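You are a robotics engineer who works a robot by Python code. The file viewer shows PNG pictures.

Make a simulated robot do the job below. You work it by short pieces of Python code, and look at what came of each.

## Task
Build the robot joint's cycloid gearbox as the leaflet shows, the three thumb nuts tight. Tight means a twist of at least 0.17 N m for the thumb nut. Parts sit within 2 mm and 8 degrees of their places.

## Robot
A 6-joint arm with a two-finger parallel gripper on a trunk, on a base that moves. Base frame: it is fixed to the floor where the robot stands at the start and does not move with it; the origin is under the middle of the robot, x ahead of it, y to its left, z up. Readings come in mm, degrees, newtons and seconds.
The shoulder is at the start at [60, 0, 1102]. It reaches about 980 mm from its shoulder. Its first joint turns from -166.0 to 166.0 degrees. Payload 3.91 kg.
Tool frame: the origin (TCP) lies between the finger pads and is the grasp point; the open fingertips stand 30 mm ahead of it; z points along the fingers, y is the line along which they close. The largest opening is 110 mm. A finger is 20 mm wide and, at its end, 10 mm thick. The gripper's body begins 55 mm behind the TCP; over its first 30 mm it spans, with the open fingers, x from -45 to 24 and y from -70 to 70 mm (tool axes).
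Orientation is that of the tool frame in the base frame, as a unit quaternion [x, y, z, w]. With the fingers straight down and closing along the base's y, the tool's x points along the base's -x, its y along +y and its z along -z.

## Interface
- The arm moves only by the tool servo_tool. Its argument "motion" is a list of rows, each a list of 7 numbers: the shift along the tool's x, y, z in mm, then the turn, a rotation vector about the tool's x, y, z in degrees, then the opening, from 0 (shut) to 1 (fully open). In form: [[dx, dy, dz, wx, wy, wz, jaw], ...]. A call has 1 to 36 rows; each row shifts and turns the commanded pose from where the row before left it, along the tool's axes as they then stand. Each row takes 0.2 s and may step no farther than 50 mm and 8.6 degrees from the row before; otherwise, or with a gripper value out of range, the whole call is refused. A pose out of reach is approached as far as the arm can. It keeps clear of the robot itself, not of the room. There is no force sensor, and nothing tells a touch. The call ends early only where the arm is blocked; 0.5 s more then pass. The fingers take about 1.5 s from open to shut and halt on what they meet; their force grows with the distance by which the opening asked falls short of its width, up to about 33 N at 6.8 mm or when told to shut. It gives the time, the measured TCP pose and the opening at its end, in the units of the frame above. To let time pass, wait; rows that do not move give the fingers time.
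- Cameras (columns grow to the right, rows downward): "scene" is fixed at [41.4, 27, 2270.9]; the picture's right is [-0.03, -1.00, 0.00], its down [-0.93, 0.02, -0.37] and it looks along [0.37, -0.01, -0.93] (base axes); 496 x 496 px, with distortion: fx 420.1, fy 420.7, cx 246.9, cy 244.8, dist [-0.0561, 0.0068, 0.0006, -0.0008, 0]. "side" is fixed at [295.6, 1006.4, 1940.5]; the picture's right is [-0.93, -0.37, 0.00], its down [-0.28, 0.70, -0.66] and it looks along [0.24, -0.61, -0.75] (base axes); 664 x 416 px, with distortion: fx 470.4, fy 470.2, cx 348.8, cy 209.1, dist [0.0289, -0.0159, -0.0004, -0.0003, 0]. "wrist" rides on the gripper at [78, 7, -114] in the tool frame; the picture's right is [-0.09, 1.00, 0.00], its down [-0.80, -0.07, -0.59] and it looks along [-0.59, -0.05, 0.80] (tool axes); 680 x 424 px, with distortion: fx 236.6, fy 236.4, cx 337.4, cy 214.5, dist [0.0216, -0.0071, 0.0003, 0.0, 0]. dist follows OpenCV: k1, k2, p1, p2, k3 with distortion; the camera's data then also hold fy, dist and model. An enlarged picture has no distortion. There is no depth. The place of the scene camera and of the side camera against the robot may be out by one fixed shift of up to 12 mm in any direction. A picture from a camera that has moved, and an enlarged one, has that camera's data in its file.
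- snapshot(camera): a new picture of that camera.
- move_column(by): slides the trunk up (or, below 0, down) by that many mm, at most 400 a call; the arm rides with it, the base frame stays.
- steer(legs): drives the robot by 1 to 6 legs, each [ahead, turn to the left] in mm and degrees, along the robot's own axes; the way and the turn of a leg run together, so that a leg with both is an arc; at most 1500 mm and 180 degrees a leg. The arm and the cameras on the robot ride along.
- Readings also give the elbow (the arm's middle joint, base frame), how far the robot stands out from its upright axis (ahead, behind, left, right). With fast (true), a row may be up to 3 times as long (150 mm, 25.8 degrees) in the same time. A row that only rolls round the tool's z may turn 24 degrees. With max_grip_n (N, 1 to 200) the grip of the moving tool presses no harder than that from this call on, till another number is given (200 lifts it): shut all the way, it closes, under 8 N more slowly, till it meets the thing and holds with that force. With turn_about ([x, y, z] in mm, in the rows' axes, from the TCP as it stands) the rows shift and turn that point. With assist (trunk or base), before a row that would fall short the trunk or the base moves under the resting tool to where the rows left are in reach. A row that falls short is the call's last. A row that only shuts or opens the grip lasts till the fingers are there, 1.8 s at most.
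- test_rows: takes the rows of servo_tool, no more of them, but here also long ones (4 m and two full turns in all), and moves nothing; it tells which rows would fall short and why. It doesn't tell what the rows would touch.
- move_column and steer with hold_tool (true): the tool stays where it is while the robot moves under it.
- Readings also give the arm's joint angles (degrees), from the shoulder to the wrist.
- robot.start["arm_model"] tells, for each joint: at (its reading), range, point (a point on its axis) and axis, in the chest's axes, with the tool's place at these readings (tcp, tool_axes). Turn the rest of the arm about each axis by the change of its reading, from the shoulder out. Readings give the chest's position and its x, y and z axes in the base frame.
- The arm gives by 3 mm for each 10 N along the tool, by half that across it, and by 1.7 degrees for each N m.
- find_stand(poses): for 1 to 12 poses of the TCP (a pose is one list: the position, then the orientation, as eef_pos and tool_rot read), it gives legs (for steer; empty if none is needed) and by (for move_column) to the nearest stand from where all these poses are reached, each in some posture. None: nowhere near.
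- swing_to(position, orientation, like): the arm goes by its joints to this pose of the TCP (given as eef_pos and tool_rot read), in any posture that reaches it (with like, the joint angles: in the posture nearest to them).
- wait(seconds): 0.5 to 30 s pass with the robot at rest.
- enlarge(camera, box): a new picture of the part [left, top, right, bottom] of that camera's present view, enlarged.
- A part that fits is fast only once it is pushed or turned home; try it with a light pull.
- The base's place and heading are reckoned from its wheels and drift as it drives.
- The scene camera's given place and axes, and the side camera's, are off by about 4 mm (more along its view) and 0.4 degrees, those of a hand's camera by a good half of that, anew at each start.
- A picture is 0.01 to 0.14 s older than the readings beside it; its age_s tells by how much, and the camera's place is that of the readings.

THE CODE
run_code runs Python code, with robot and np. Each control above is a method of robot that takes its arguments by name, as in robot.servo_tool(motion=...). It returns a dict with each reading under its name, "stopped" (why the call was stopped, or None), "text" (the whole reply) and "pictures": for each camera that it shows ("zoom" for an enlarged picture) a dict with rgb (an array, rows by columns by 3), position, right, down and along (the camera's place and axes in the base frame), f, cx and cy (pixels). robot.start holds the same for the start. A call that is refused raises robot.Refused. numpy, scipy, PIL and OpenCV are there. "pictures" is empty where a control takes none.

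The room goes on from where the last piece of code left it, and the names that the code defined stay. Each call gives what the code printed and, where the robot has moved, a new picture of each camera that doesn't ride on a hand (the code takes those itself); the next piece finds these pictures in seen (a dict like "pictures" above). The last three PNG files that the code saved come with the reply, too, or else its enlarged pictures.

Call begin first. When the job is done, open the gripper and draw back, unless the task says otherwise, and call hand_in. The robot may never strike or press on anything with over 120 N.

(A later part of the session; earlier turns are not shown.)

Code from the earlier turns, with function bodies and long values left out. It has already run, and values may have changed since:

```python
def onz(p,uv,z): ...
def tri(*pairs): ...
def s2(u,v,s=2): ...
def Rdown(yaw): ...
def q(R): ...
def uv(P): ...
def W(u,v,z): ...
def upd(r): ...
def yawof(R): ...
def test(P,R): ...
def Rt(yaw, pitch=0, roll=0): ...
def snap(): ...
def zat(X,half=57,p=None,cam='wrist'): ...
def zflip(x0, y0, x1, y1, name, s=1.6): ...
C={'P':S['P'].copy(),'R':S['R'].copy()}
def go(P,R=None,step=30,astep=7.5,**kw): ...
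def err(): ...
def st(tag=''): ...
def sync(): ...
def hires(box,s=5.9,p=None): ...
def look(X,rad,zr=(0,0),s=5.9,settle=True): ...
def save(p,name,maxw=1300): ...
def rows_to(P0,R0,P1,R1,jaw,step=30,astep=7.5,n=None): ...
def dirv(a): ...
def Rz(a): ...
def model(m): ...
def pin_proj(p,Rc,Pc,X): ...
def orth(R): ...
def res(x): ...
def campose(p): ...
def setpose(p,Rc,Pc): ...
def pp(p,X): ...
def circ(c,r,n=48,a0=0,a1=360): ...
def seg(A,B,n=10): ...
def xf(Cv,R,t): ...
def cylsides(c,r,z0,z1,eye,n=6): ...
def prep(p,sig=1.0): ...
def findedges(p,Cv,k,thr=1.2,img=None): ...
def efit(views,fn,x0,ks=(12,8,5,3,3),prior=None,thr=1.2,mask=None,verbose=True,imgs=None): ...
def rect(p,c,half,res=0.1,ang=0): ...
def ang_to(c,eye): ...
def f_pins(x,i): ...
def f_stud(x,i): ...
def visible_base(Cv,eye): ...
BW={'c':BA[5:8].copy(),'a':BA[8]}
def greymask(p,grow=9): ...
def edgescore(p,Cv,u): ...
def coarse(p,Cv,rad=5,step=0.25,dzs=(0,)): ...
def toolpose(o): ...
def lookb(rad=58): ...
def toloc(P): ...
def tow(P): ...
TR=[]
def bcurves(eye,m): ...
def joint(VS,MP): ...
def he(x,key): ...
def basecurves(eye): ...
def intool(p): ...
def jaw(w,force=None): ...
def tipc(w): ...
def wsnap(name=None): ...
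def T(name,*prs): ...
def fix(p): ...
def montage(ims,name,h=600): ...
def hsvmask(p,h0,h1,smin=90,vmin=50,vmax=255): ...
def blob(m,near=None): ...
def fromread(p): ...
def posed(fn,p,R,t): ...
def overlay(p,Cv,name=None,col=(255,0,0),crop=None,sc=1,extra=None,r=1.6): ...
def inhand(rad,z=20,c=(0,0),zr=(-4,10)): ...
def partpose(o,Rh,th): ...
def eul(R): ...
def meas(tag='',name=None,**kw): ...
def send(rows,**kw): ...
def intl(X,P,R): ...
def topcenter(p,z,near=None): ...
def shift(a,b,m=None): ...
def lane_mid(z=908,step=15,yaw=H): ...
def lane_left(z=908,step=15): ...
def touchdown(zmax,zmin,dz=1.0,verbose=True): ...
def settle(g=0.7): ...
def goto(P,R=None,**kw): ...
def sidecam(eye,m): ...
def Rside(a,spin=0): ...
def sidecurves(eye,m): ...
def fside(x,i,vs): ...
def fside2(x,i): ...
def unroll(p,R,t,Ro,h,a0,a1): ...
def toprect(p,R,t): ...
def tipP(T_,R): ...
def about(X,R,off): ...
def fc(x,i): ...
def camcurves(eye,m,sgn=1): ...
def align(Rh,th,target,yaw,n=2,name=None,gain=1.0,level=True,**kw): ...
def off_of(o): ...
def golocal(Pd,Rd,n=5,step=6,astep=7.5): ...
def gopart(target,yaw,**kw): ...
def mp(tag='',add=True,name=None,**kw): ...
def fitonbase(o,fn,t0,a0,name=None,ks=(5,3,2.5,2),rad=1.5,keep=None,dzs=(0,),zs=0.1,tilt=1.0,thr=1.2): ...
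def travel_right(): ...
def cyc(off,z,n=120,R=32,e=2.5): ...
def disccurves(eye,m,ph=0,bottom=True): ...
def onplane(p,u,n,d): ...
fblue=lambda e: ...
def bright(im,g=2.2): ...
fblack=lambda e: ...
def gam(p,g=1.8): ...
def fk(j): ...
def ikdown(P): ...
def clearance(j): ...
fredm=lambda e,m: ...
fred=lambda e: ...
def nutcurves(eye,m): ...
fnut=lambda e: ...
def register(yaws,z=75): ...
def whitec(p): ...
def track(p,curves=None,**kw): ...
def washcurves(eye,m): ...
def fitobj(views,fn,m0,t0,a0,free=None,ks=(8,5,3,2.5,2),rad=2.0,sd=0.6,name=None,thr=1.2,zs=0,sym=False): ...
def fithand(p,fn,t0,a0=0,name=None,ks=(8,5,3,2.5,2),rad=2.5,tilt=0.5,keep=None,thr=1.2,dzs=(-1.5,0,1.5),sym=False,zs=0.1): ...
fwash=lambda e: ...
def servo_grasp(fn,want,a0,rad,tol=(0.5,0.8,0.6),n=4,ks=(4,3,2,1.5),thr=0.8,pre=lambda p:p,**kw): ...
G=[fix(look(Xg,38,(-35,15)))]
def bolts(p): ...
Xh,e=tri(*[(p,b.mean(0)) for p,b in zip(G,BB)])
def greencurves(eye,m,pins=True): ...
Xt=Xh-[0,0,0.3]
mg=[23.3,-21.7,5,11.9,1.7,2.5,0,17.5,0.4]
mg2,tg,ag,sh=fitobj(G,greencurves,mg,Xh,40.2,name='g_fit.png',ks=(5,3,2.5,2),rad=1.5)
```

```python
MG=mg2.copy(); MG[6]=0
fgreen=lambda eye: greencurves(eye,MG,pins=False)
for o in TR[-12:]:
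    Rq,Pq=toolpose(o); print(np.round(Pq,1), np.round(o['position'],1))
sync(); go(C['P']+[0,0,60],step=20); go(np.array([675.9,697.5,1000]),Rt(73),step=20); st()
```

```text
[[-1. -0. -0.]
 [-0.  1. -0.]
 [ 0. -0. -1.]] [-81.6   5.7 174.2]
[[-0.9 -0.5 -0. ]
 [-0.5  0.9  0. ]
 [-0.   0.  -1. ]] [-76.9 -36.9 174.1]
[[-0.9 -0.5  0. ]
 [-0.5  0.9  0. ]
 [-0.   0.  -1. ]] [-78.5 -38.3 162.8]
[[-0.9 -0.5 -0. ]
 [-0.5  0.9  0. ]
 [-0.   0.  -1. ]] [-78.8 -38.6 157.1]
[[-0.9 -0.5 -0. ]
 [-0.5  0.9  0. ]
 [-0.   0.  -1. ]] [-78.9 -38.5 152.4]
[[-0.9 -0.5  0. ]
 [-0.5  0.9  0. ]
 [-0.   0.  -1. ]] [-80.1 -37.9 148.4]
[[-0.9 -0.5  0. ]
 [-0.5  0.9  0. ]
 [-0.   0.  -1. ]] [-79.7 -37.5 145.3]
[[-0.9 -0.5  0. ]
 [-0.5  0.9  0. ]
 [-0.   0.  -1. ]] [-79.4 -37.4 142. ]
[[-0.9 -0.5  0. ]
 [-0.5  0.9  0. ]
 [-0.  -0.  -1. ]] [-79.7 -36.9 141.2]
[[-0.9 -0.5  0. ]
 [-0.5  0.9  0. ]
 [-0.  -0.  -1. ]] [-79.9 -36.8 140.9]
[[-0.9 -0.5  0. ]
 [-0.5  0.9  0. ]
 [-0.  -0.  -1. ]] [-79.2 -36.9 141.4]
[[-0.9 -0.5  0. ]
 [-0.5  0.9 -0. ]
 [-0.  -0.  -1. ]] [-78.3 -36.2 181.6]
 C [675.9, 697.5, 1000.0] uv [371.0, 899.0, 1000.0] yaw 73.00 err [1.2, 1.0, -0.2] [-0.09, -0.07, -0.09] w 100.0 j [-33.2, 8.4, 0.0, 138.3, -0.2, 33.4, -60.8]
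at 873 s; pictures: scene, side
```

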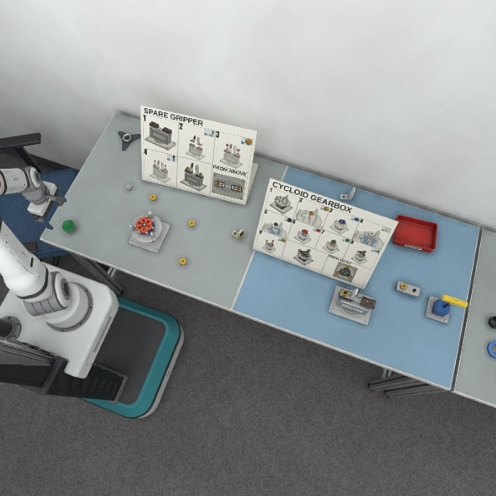

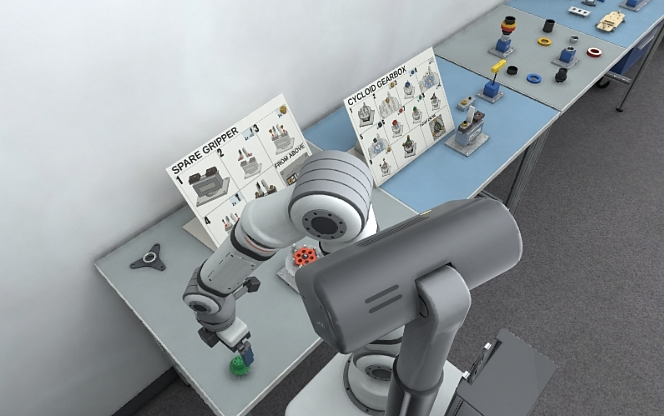

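```python
jaw(44)
goto(np.array([675.9,697.5,950]),Rt(40.2),step=20); st()
p=inhand(27,50.3,(0,0),zr=(0,30))
Rh,th=fithand(p,fgreen,[0,0,50.3],0,name='gh0.png',ks=(5,3,2.5,2))
```

```text
C [676.06, 696.74, 949.76] uv [371.0, 896.0, 949.0] yaw 40.26 err [0.2, -1.1, -0.4] [-0.08, -0.18, 0.09] w 44.2 j [-33.0, 15.6, 0.0, 140.5, -0.5, 23.7, -27.9] 
  efit n 186 of 182 med|r| 0.11 inl(<1px) 0.99
  in hand t [ 0.59 -0.05 49.83] rot [-0.22  0.02 -0.1 ]
at 878 s; pictures: scene, side, gh0.png
```

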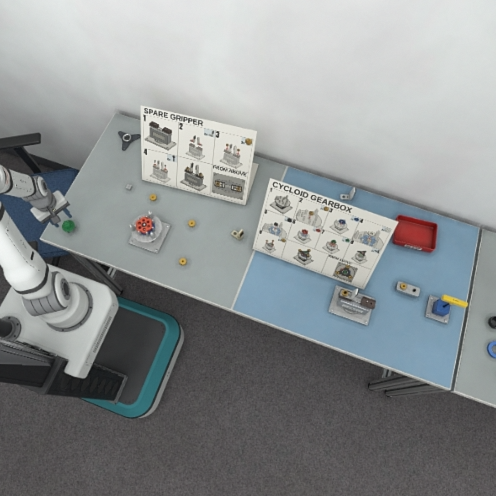

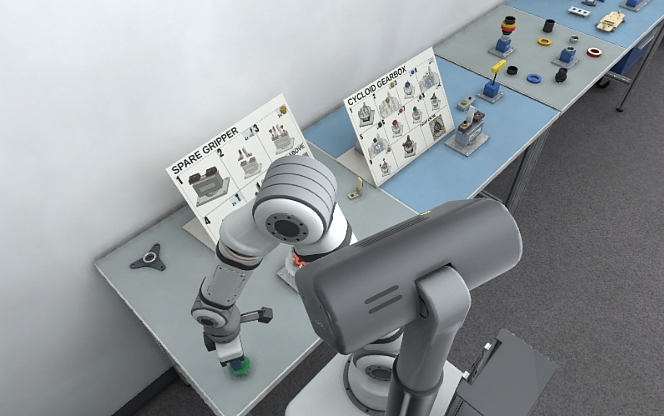

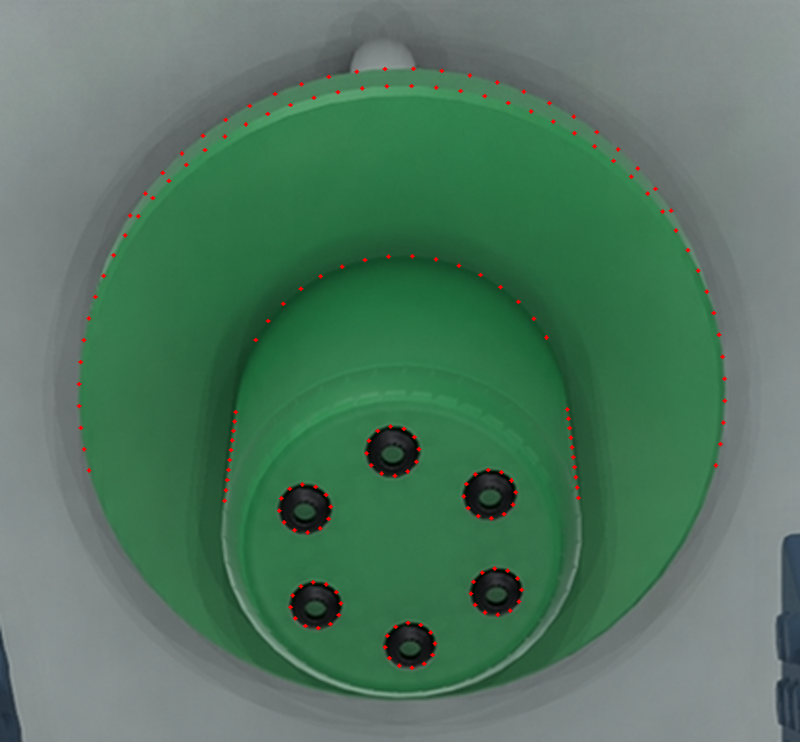

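```python
want=np.array([0,-0.3,9.3])
go(C['P']+C['R']@(th-want),step=10)
def inhandg(): return inhand(27,9.3,(0,0),zr=(0,30))
p=inhandg(); Rh,th=fithand(p,fgreen,want,0,name='gh1.png',ks=(5,3,2.5,2))
d=th-want
if np.abs(d).max()>0.6:
    go(C['P']+C['R']@d*0.8,step=4); p=inhandg(); Rh,th=fithand(p,fgreen,want,0,name='gh1.png',ks=(5,3,2.5,2))
jaw(30); print(jaw(0,200)); st()
p=inhandg(); Rh,th=fithand(p,fgreen,want,0,name='gh2.png',ks=(5,3,2.5,2))
```

```text
efit n 181 of 182 med|r| 0.15 inl(<1px) 0.98
  in hand t [-0.29 -1.76 10.31] rot [-0.28 -0.06 -0.09]
  efit n 181 of 182 med|r| 0.14 inl(<1px) 0.97
  in hand t [-0.81 -0.9   9.09] rot [-0.25 -0.04 -0.09]
22.6
 C [676.46, 695.77, 908.42] uv [369.0, 897.0, 909.0] yaw 40.26 err [-1.7, 0.9, 0.9] [-0.12, -0.07, 0.09] w 22.6 j [-33.0, 22.4, 0.0, 141.3, -0.6, 16.2, -27.8] 
  efit n 169 of 182 med|r| 0.17 inl(<1px) 0.94
  in hand t [-0.8  -0.36  8.88] rot [-0.12 -0.11 -0.04]
at 884 s; pictures: scene, side, gh1.png, gh2.png
```

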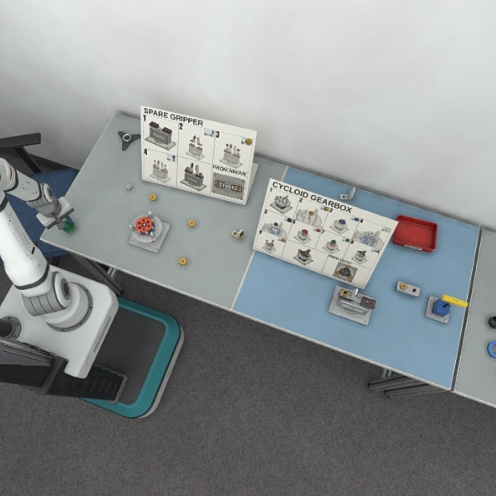

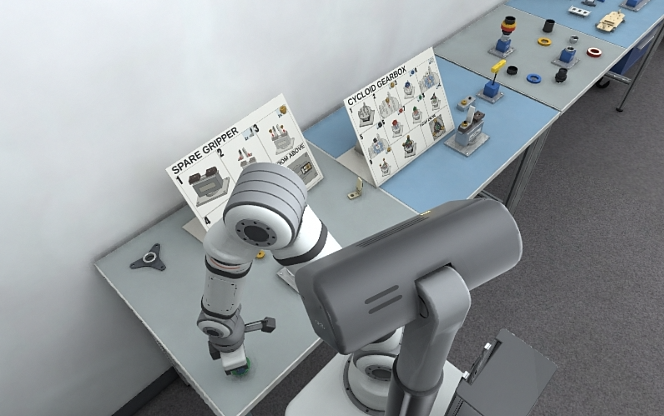

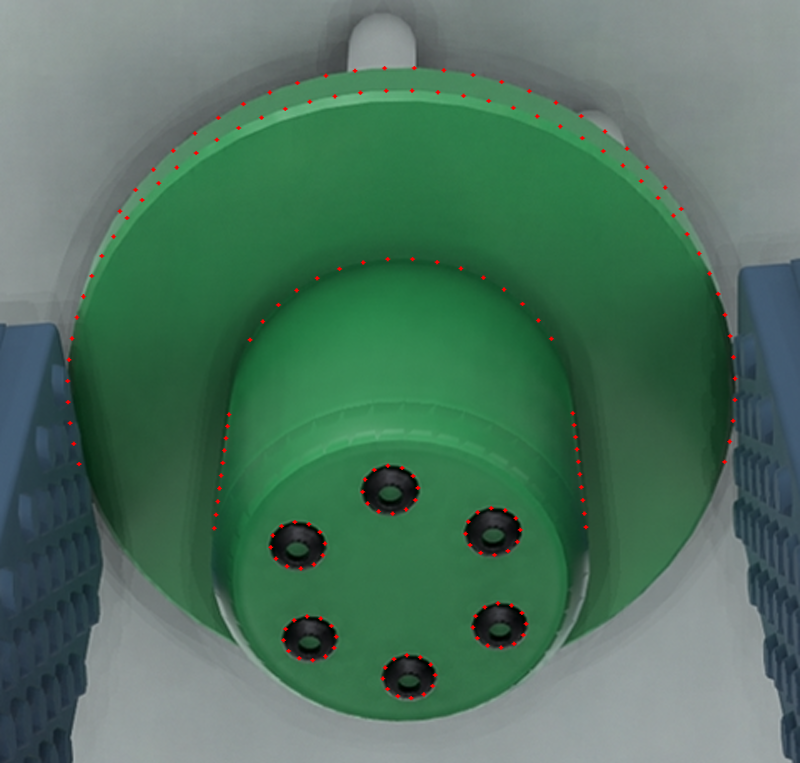

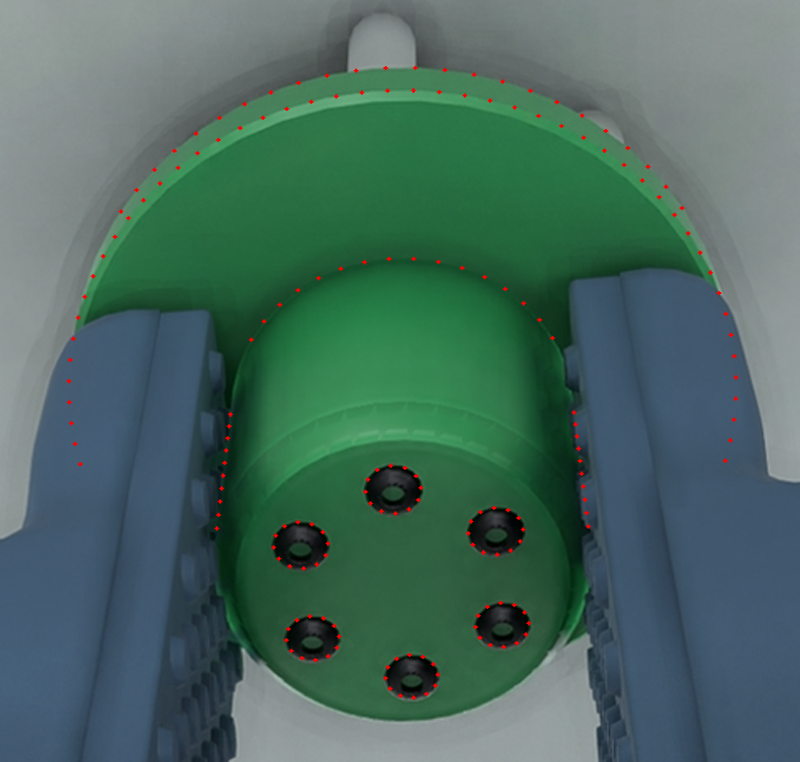

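```python
go(C['P']+[0,0,15],step=5); go(np.r_[C['P'][:2],1025],step=12)
def fg2(eye):
    L=greencurves(eye,MG,pins=False)
    k=~((L[:,2]<-3)&(np.abs(L[:,1])>9)&(L[:,0]<8))
    return np.vstack([L[k],cylsides([17.5,0],2.5,-44.5,-39,eye,8)])
p=inhandg(); Rh,th=fithand(p,fg2,th,0,name='gh2.png',ks=(4,3,2.5,2))
go(tow([0,0,85]),Rt(BW['a']),step=14,astep=6); st()
p=inhandg(); Rh,th=fithand(p,fg2,th,0,name='gh3.png',ks=(4,3,2.5,2))
OFF=[]; o=mp('above',name='tr.png')
```

```text
efit n 154 of 159 med|r| 0.14 inl(<1px) 1.00
  in hand t [-0.76 -0.34  8.8 ] rot [-0.08 -0.03  0.01]
 C [642.65, 396.76, 1024.84] uv [447.0, 606.0, 1024.0] yaw -111.95 err [-3.0, 0.6, -0.9] [-0.13, -0.22, 0.03] w 22.6 j [18.0, 9.5, 0.0, 130.9, 0.2, 39.4, 72.7] 
  efit n 151 of 159 med|r| 0.14 inl(<1px) 0.97
  in hand t [-0.66 -0.34  8.68] rot [-0.09  0.03  0.03]
above part [-0.01 -2.26 76.24] eul [  -0.35    0.06 -179.72] dev [-0.67 -1.96 -0.08  0.26 -0.04  0.25] w 22.6 (174, 0.17)
at 894 s; pictures: scene, side, gh2.png, gh3.png, tr.png
```

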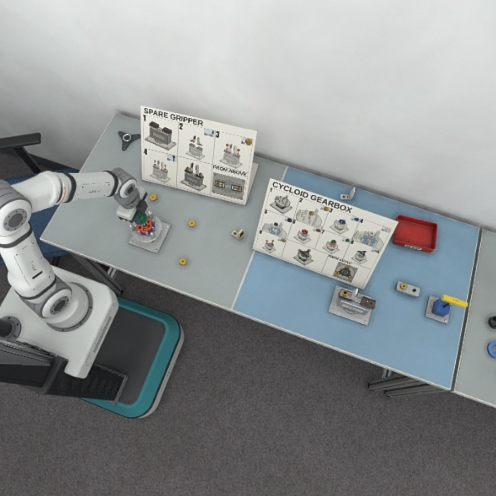

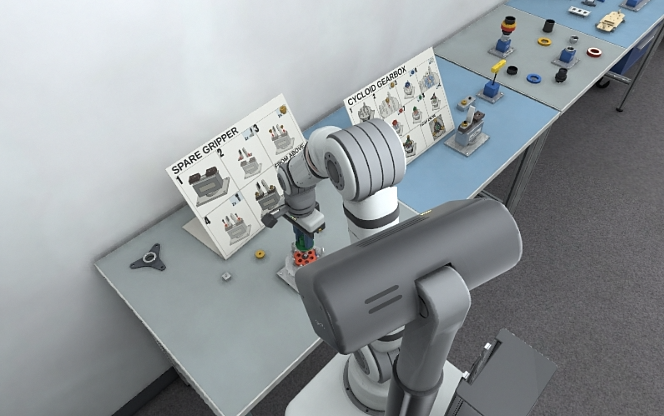

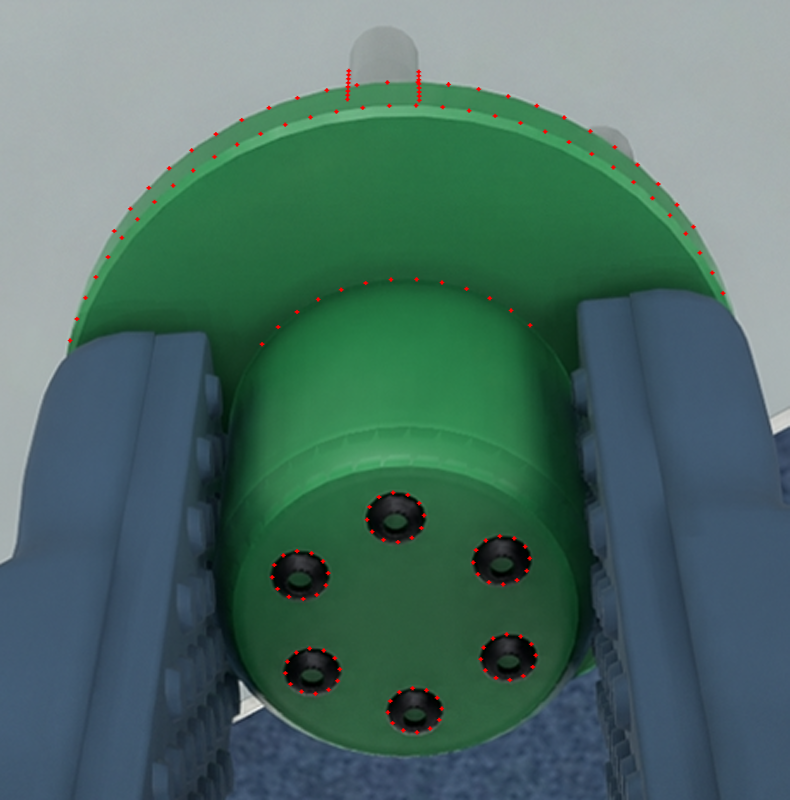

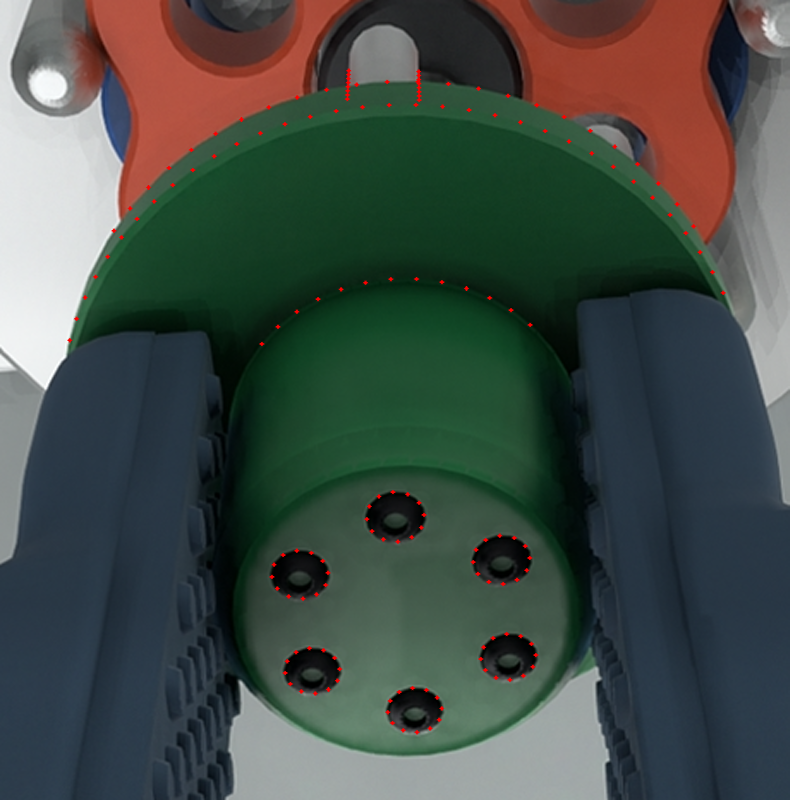

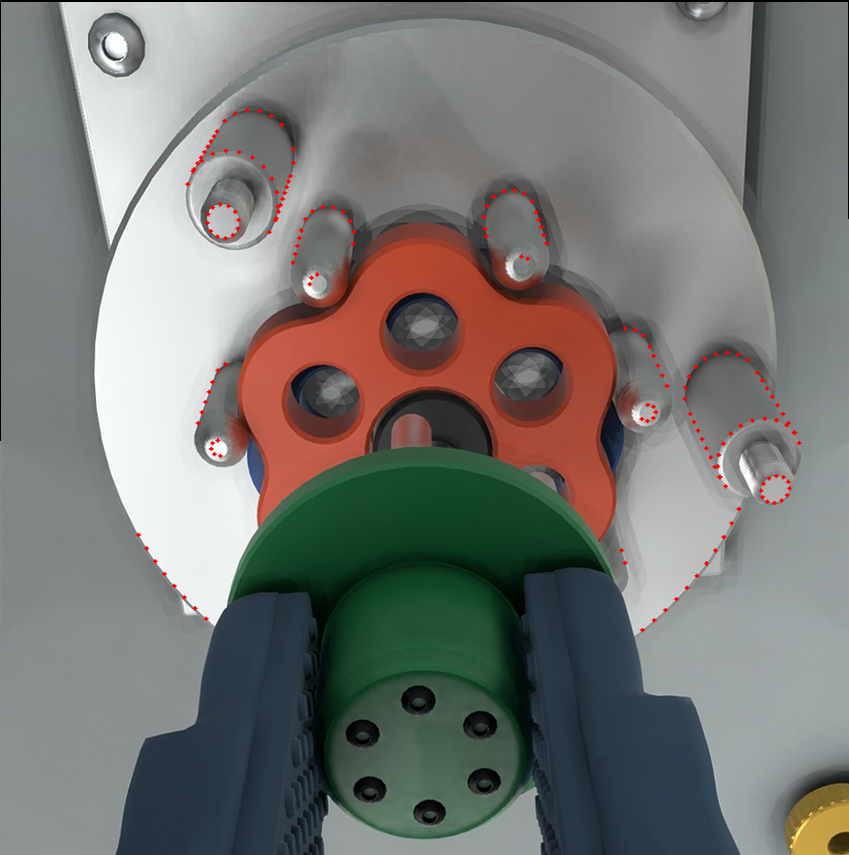

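```python
for z in [62,53,48]:
    gopart([0,0,z],180); o=mp(str(z))
overlay(o,o['Cv'],'tr.png'); st()
```

```text
62 part [-0.78 -0.18 61.66] eul [  0.11   0.23 179.75] dev [-0.81 -0.16 -0.34 -0.11 -0.23 -0.25] w 22.6 (175, 0.19)
53 part [ 0.06  1.72 52.89] eul [  0.3   -0.24 179.77] dev [ 0.1   1.77 -0.11 -0.3   0.24 -0.23] w 22.6 (167, 0.17)
48 part [ 0.49  1.19 47.61] eul [  0.27  -0.25 179.76] dev [ 0.53  1.24 -0.39 -0.27  0.25 -0.24] w 22.6 (166, 0.22)
 C [644.18, 395.72, 996.8] uv [453.0, 606.0, 996.0] yaw -112.03 err [0.8, -0.3, -0.4] [0.22, 0.12, -0.15] w 22.6 j [17.9, 13.6, 0.0, 131.3, 0.3, 35.5, 73.0]
at 898 s; pictures: scene, side, tr.png
```

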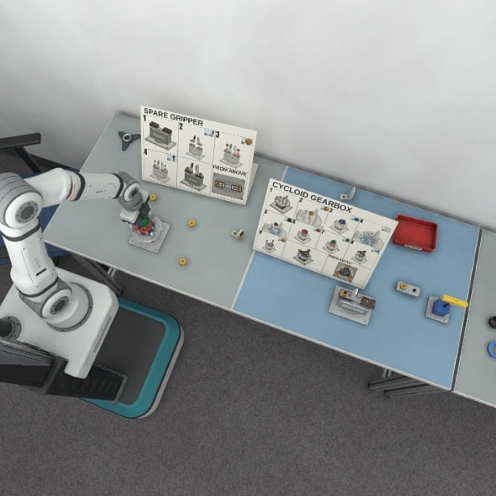

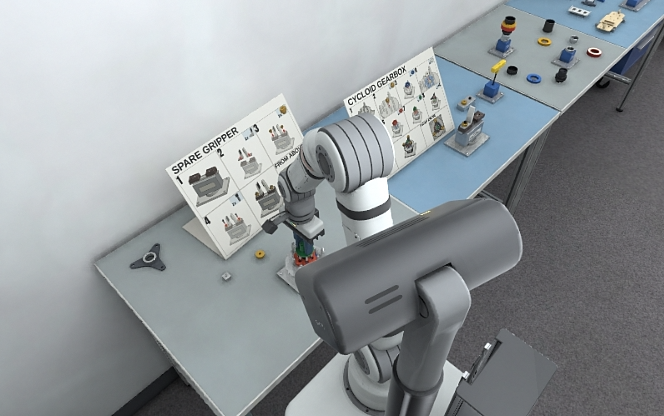

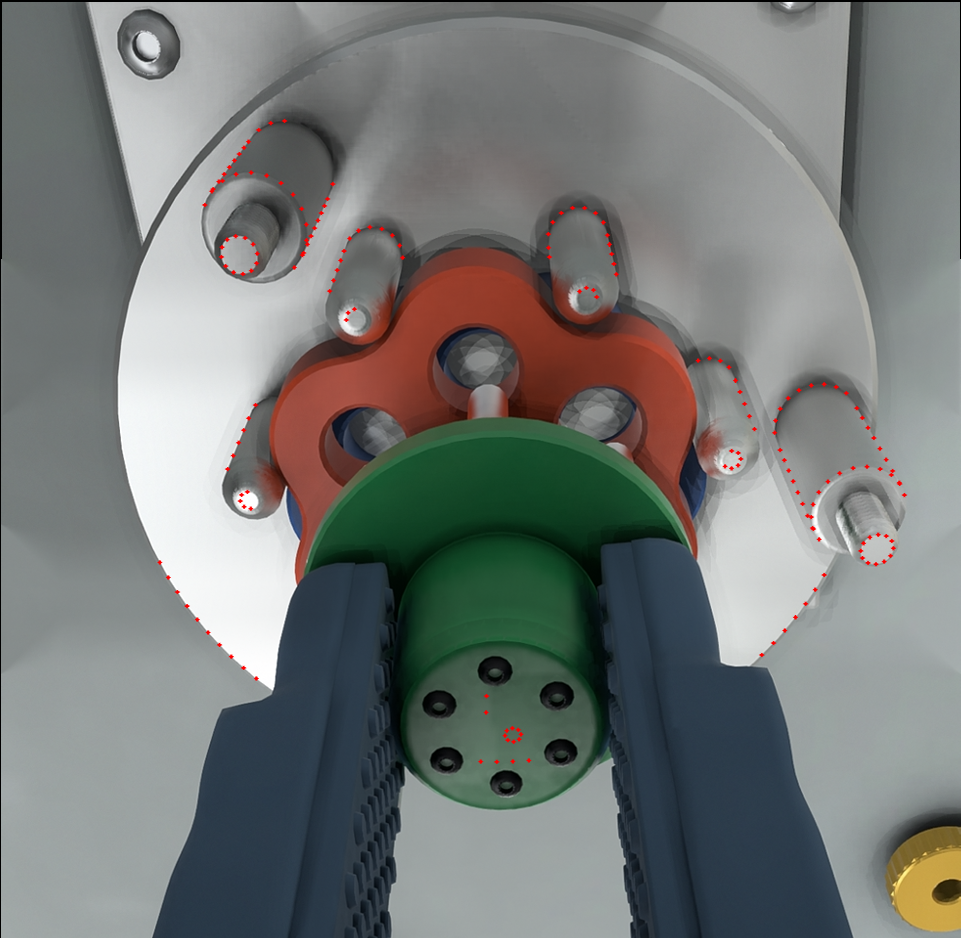

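```python
OFF=OFF[2:]
def pz(o): return partpose(o,Rh,th)[1]
gopart([-0.3,0,46.5],180); o=mp('46.5')
for z,x in [(44,-0.4),(41,-0.3),(38,0),(35,0)]:
    gopart([x,0,z],180,step=3); o=mp(str(z),add=False)
    if pz(o)[2]-z>1.8: print('lag'); break
overlay(o,o['Cv'],'tr.png'); st()
```

```text
46.5 part [-0.65 -0.07 46.92] eul [   0.13    0.24 -179.73] dev [-0.38 -0.06  0.42 -0.13 -0.24  0.26] w 22.6 (174, 0.2)
44 part [-0.23 -1.06 44.38] eul [  -0.33    0.07 -179.74] dev [ 0.16 -1.12  0.38  0.33 -0.07  0.26] w 22.6 (177, 0.19)
41 part [-0.21 -0.78 42.09] eul [  -0.33    0.07 -179.74] dev [ 0.08 -0.84  1.09  0.33 -0.06  0.26] w 22.6 (174, 0.19)
38 part [-0.28 -0.68 37.2 ] eul [  -0.35    0.04 -179.73] dev [-0.29 -0.74 -0.8   0.35 -0.04  0.27] w 22.6 (160, 0.22)
35 part [-0.62  0.42 34.81] eul [  -0.36    0.04 -179.74] dev [-0.62  0.37 -0.19  0.36 -0.04  0.26] w 22.6 (168, 0.22)
 C [643.14, 396.32, 983.89] uv [450.0, 607.0, 984.0] yaw -111.92 err [-0.1, 1.4, -0.2] [0.02, -0.09, 0.16] w 22.6 j [17.7, 14.8, 0.0, 132.5, 0.1, 32.5, 72.8]
at 903 s; pictures: scene, side, tr.png
```

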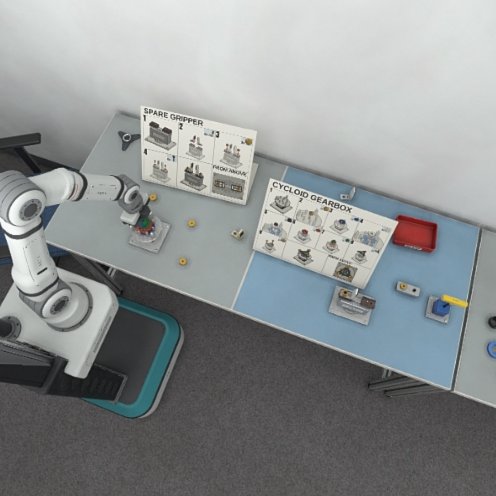

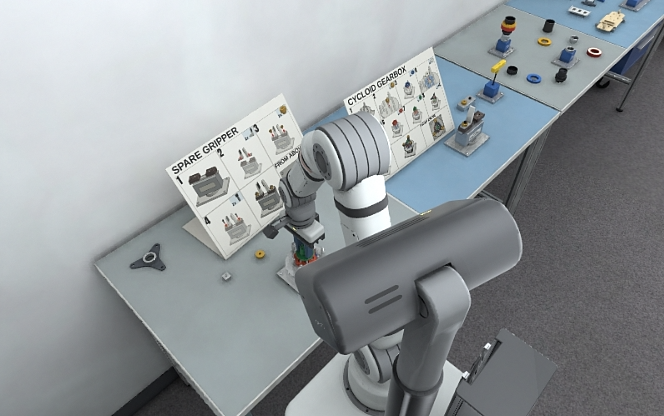

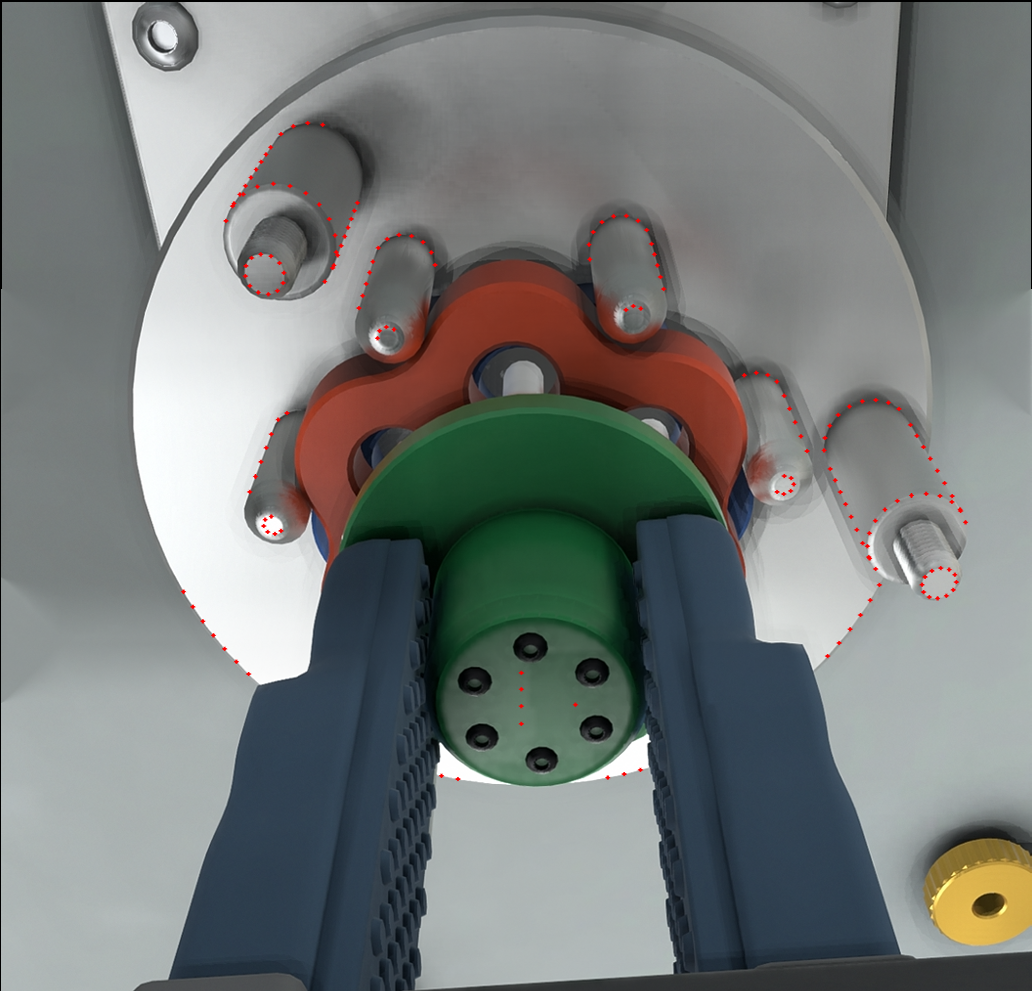

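```python
for z,x in [(32,0.3),(30,0.3),(28,0.2),(26,0.2),(24,0.2),(22.5,0.2),(21,0.2)]:
    gopart([x,0,z],180,step=3); o=mp(str(z),add=False)
    if pz(o)[2]-z>1.6: print('lag'); break
overlay(o,o['Cv'],'tr.png'); st()
p=inhandg(); R2,t2=fithand(p,fgreen,th,0,name='gh3.png',ks=(4,3,2.5,2)); print(partpose(o,R2,t2)[1])
```

```text
32 part [-0.09 -0.66 32.29] eul [  -0.37    0.04 -179.73] dev [-0.39 -0.72  0.29  0.37 -0.04  0.27] w 22.6 (176, 0.19)
30 part [-0.07 -0.5  30.21] eul [  -0.35    0.05 -179.72] dev [-0.38 -0.56  0.21  0.35 -0.05  0.28] w 22.6 (177, 0.21)
28 part [-0.97 -0.69 28.82] eul [  -0.36    0.06 -179.72] dev [-1.19 -0.75  0.82  0.36 -0.06  0.28] w 22.6 (186, 0.24)
26 part [-0.08 -0.28 27.39] eul [  -0.35    0.05 -179.73] dev [-0.29 -0.34  1.39  0.35 -0.05  0.27] w 22.6 (180, 0.19)
24 part [-0.06 -0.12 25.32] eul [  -0.36    0.04 -179.74] dev [-0.27 -0.18  1.33  0.36 -0.03  0.26] w 22.6 (179, 0.23)
22.5 part [-0.04  0.12 23.64] eul [  -0.34    0.07 -179.73] dev [-0.25  0.07  1.14  0.34 -0.07  0.27] w 22.6 (176, 0.24)
21 part [ 0.08 -0.03 23.6 ] eul [  -0.49    0.03 -179.77] dev [-0.12 -0.11  2.6   0.49 -0.02  0.23] w 22.6 (178, 0.2)
lag
 C [643.07, 396.14, 969.89] uv [450.0, 606.0, 972.0] yaw -111.92 err [-0.7, 0.5, 1.9] [-0.1, -0.31, 0.16] w 22.6 j [17.9, 16.3, 0.0, 133.0, 0.3, 30.4, 72.5] 
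  efit n 169 of 182 med|r| 0.23 inl(<1px) 0.91
  in hand t [-0.66 -0.34  8.69] rot [-0.04 -0.04  0.06]
[ 0.09 -0.02 23.59]
at 911 s; pictures: scene, side, tr.png, gh3.png
```

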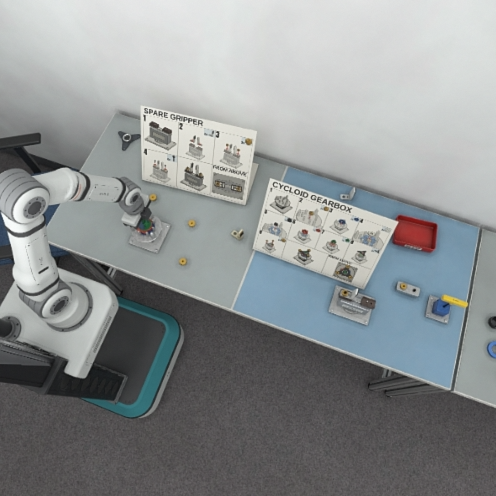

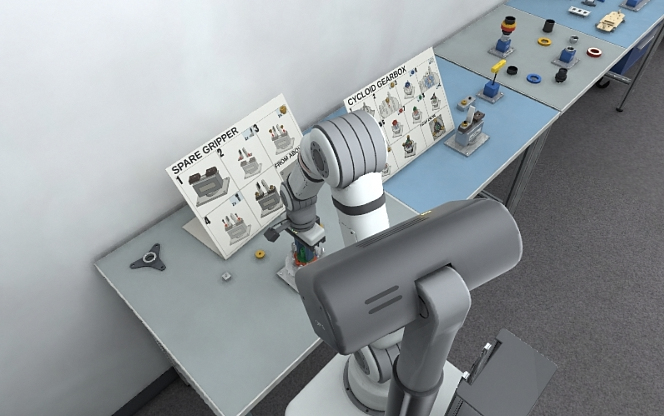

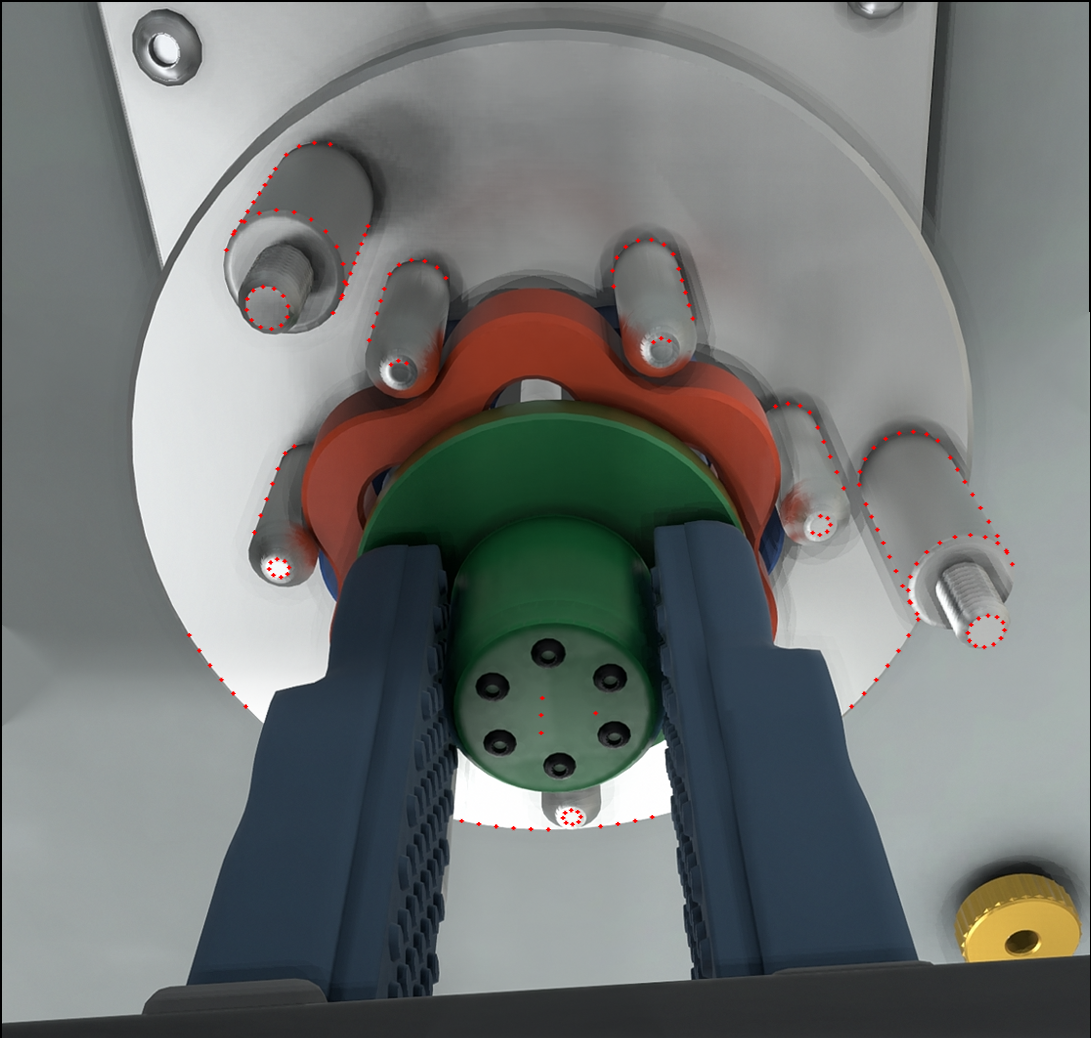

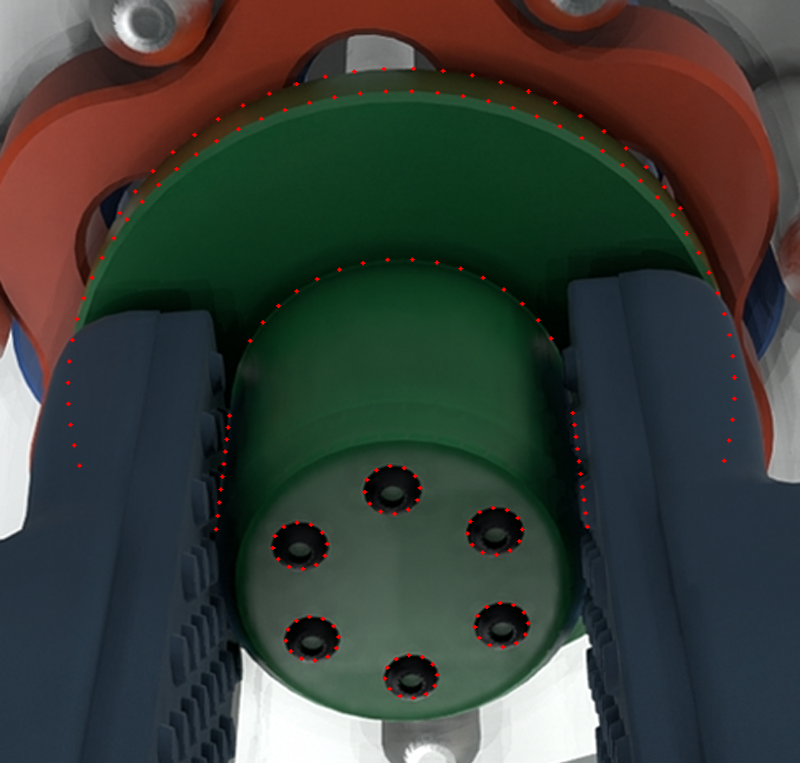

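```python
gopart([0.1,0,22.8],180,step=3); jaw(36); go(C['P']+[0,0,40],step=10)
o=track(lookb()); print(o['q']); Rg_,tg_=fitonbase(o,fgreen,[0,0,23.6],0,name='gb.png')
go(C['P']+[0,0,50],step=20); st()
zat(W(805,878,855),70,'scene'); zat(W(805,878,855),70,'side')
```

```text
(219, 0.19)
  efit n 184 of 182 med|r| 0.19 inl(<1px) 0.96
  on base t [ 0.31 -0.15 23.35] eul [ 0.09 -0.11  0.28]
 C [643.1, 396.23, 1061.69] uv [452.0, 606.0, 1063.0] yaw -111.92 err [0.8, 0.1, 1.6] [-0.07, -0.15, 0.06] w 35.8 j [17.9, 5.7, 0.0, 128.0, 0.2, 45.9, 72.7] 
Traceback (most recent call last):
  File "code104", line 4, in <module>
    zat(W(805,878,855),70,'scene'); zat(W(805,878,855),70,'side')
    ~~~^^^^^^^^^^^^^^^^^^^^^^^^^^^
  File "code12", line 9, in zat
    c=proj(p,X)[0]; h,w=p['rgb'].shape[:2]
      ~~~~^^^^^
  File "code5", line 11, in proj
    X=np.atleast_2d(np.array(X,float)); c=(X-np.array(p['position']))@camR(p)
                                                      ~^^^^^^^^^^^^
TypeError: string indices must be integers, not 'str'
at 916 s; pictures: scene, side, gb.png
```

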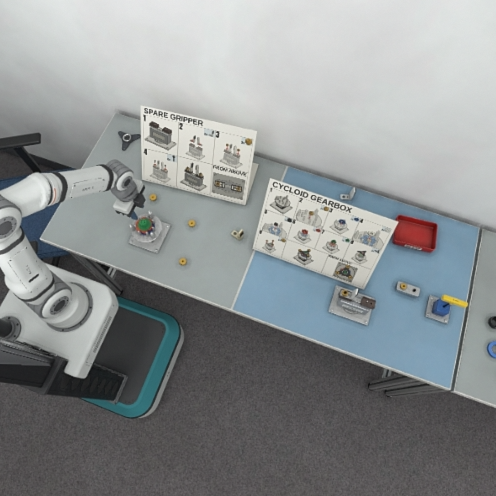

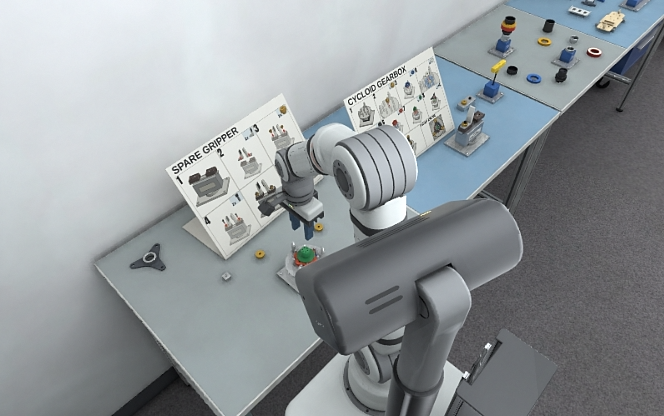

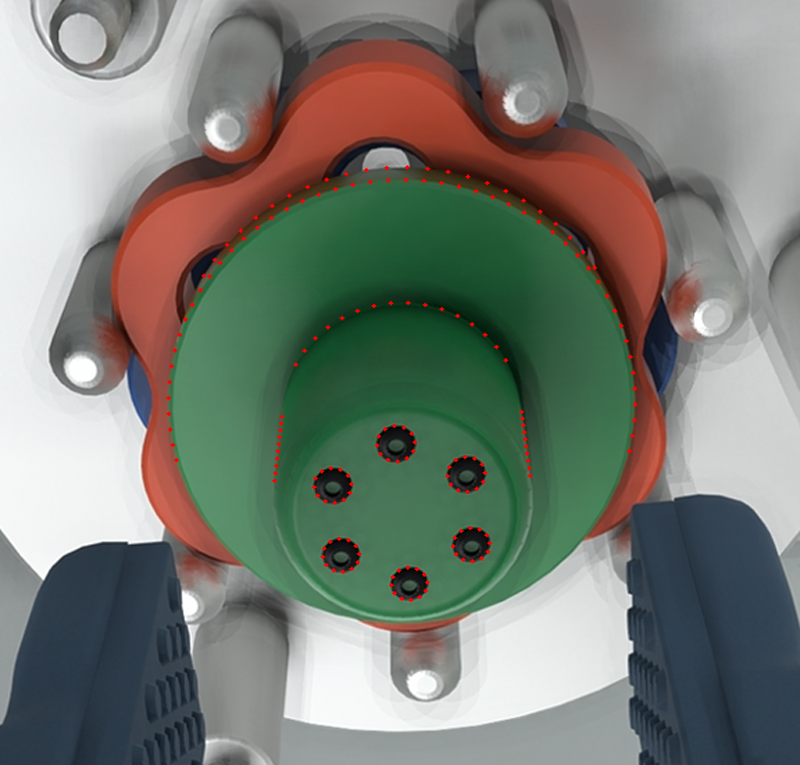

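```python
z1=robot.enlarge(camera='scene',box=[95,105,165,175])['pictures']['zoom']; z2=robot.enlarge(camera='side',box=[110,225,190,290])['pictures']['zoom']
montage([z1['rgb'],z2['rgb']],'cov0.png',700)
for yaw in [-60,-20,20,60]:
    for z in (884,980): print(yaw,z); test(W(805,878,z),Rt(yaw))
```

```text
(X, half=57, p=None, cam='wrist')
-60 884
-60 980
-20 884
-20 980
20 884
20 980
60 884
60 980
at 916 s; pictures: scene, side, cov0.png
```

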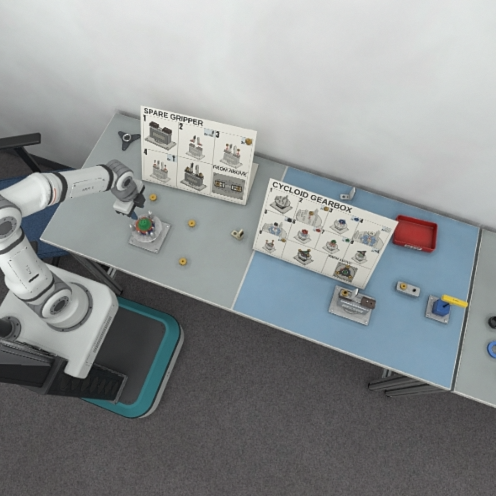

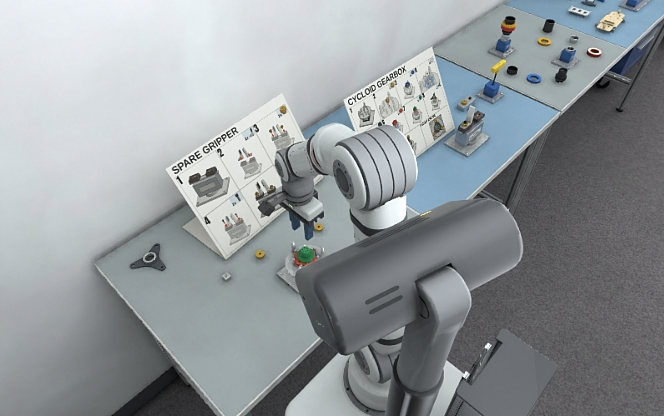

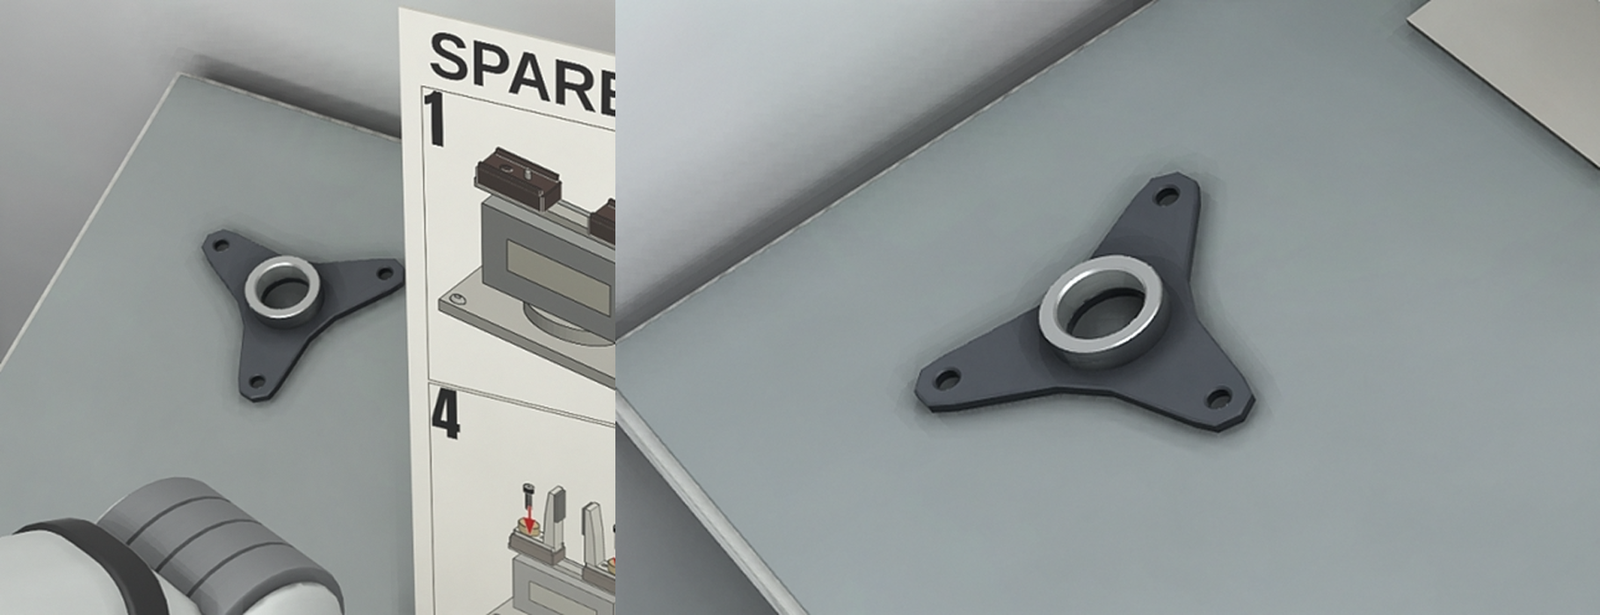

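```python
s1=z1['rgb'].shape; s2=z2['rgb'].shape; print(s1,s2)
k1=s1[0]/615; k2=s2[0]/615
p1=[(221,244),(385,272),(257,381),(282,284)]; p2=[(946-615,378),(1166-615,195),(1218-615,397),(1100-615,303)]
print('scene');  A=[onz(z1,np.array(q)*k1,856 if i<3 else 867) for i,q in enumerate(p1)]; print(np.round([uv(a) for a in A],1))
print('side');  B=[onz(z2,np.array(q)*k2,856 if i<3 else 867) for i,q in enumerate(p2)]; print(np.round([uv(a) for a in B],1))
for L in (A,B):
    c=np.mean(L[:3],axis=0); print(c,[round(np.degrees(np.arctan2(*(a-c)[1::-1])),1) for a in L[:3]],[round(np.linalg.norm(a-c),1) for a in L[:3]])
for yaw in [-20,20]:
    for z in (884,980): print(yaw,z,test(W(805,878,z),Rt(yaw))[:300])
```

```text
(496, 496, 3) (415, 664, 3)
scene
[[840.  894.3 856. ]
 [852.5 814.4 856. ]
 [776.6 843.8 856. ]
 [823.3 850.7 867. ]]
side
[[850.5 909.  856. ]
 [862.5 828.4 856. ]
 [786.6 858.  856. ]
 [832.  865.4 867. ]]
[1079.29  486.22  856.  ] [np.float64(47.0), np.float64(-72.7), np.float64(166.9)] [np.float64(46.6), np.float64(46.8), np.float64(46.9)]
[1094.03  495.74  856.  ] [np.float64(46.8), np.float64(-73.1), np.float64(167.0)] [np.float64(47.1), np.float64(47.0), np.float64(47.2)]
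-20 884 every row is in reach
-20 980 every row is in reach
20 884 every row is in reach
20 980 every row is in reach
at 916 s; pictures: scene, side
```

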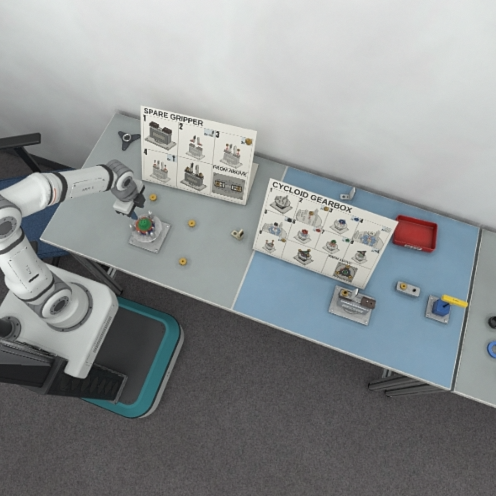

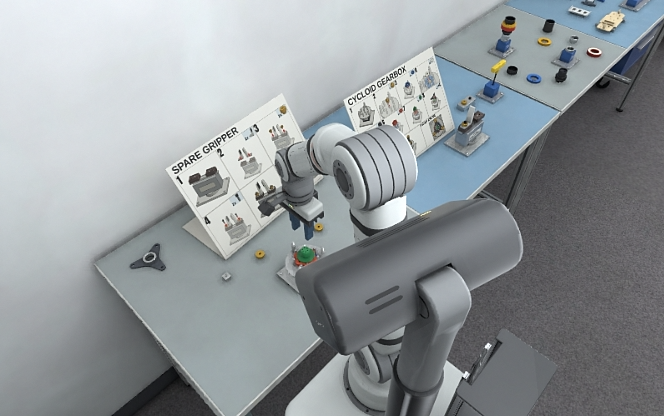

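```python
jaw(70)
go(W(540,870,1050),Rt(-73),step=35); go(W(740,885,1010),Rt(-73),step=30); settle(0.9); st()
p=wsnap('w.png')
```

```text
C [1011.83, 549.33, 1012.07] uv [737.0, 884.0, 1012.0] yaw -73.07 err [-0.3, 0.1, 0.2] [0.02, 0.0, -0.01] w 69.7 j [-14.0, 46.4, 0.0, 70.4, 0.1, 63.3, 66.0]
at 923 s; pictures: scene, side, w.png
```

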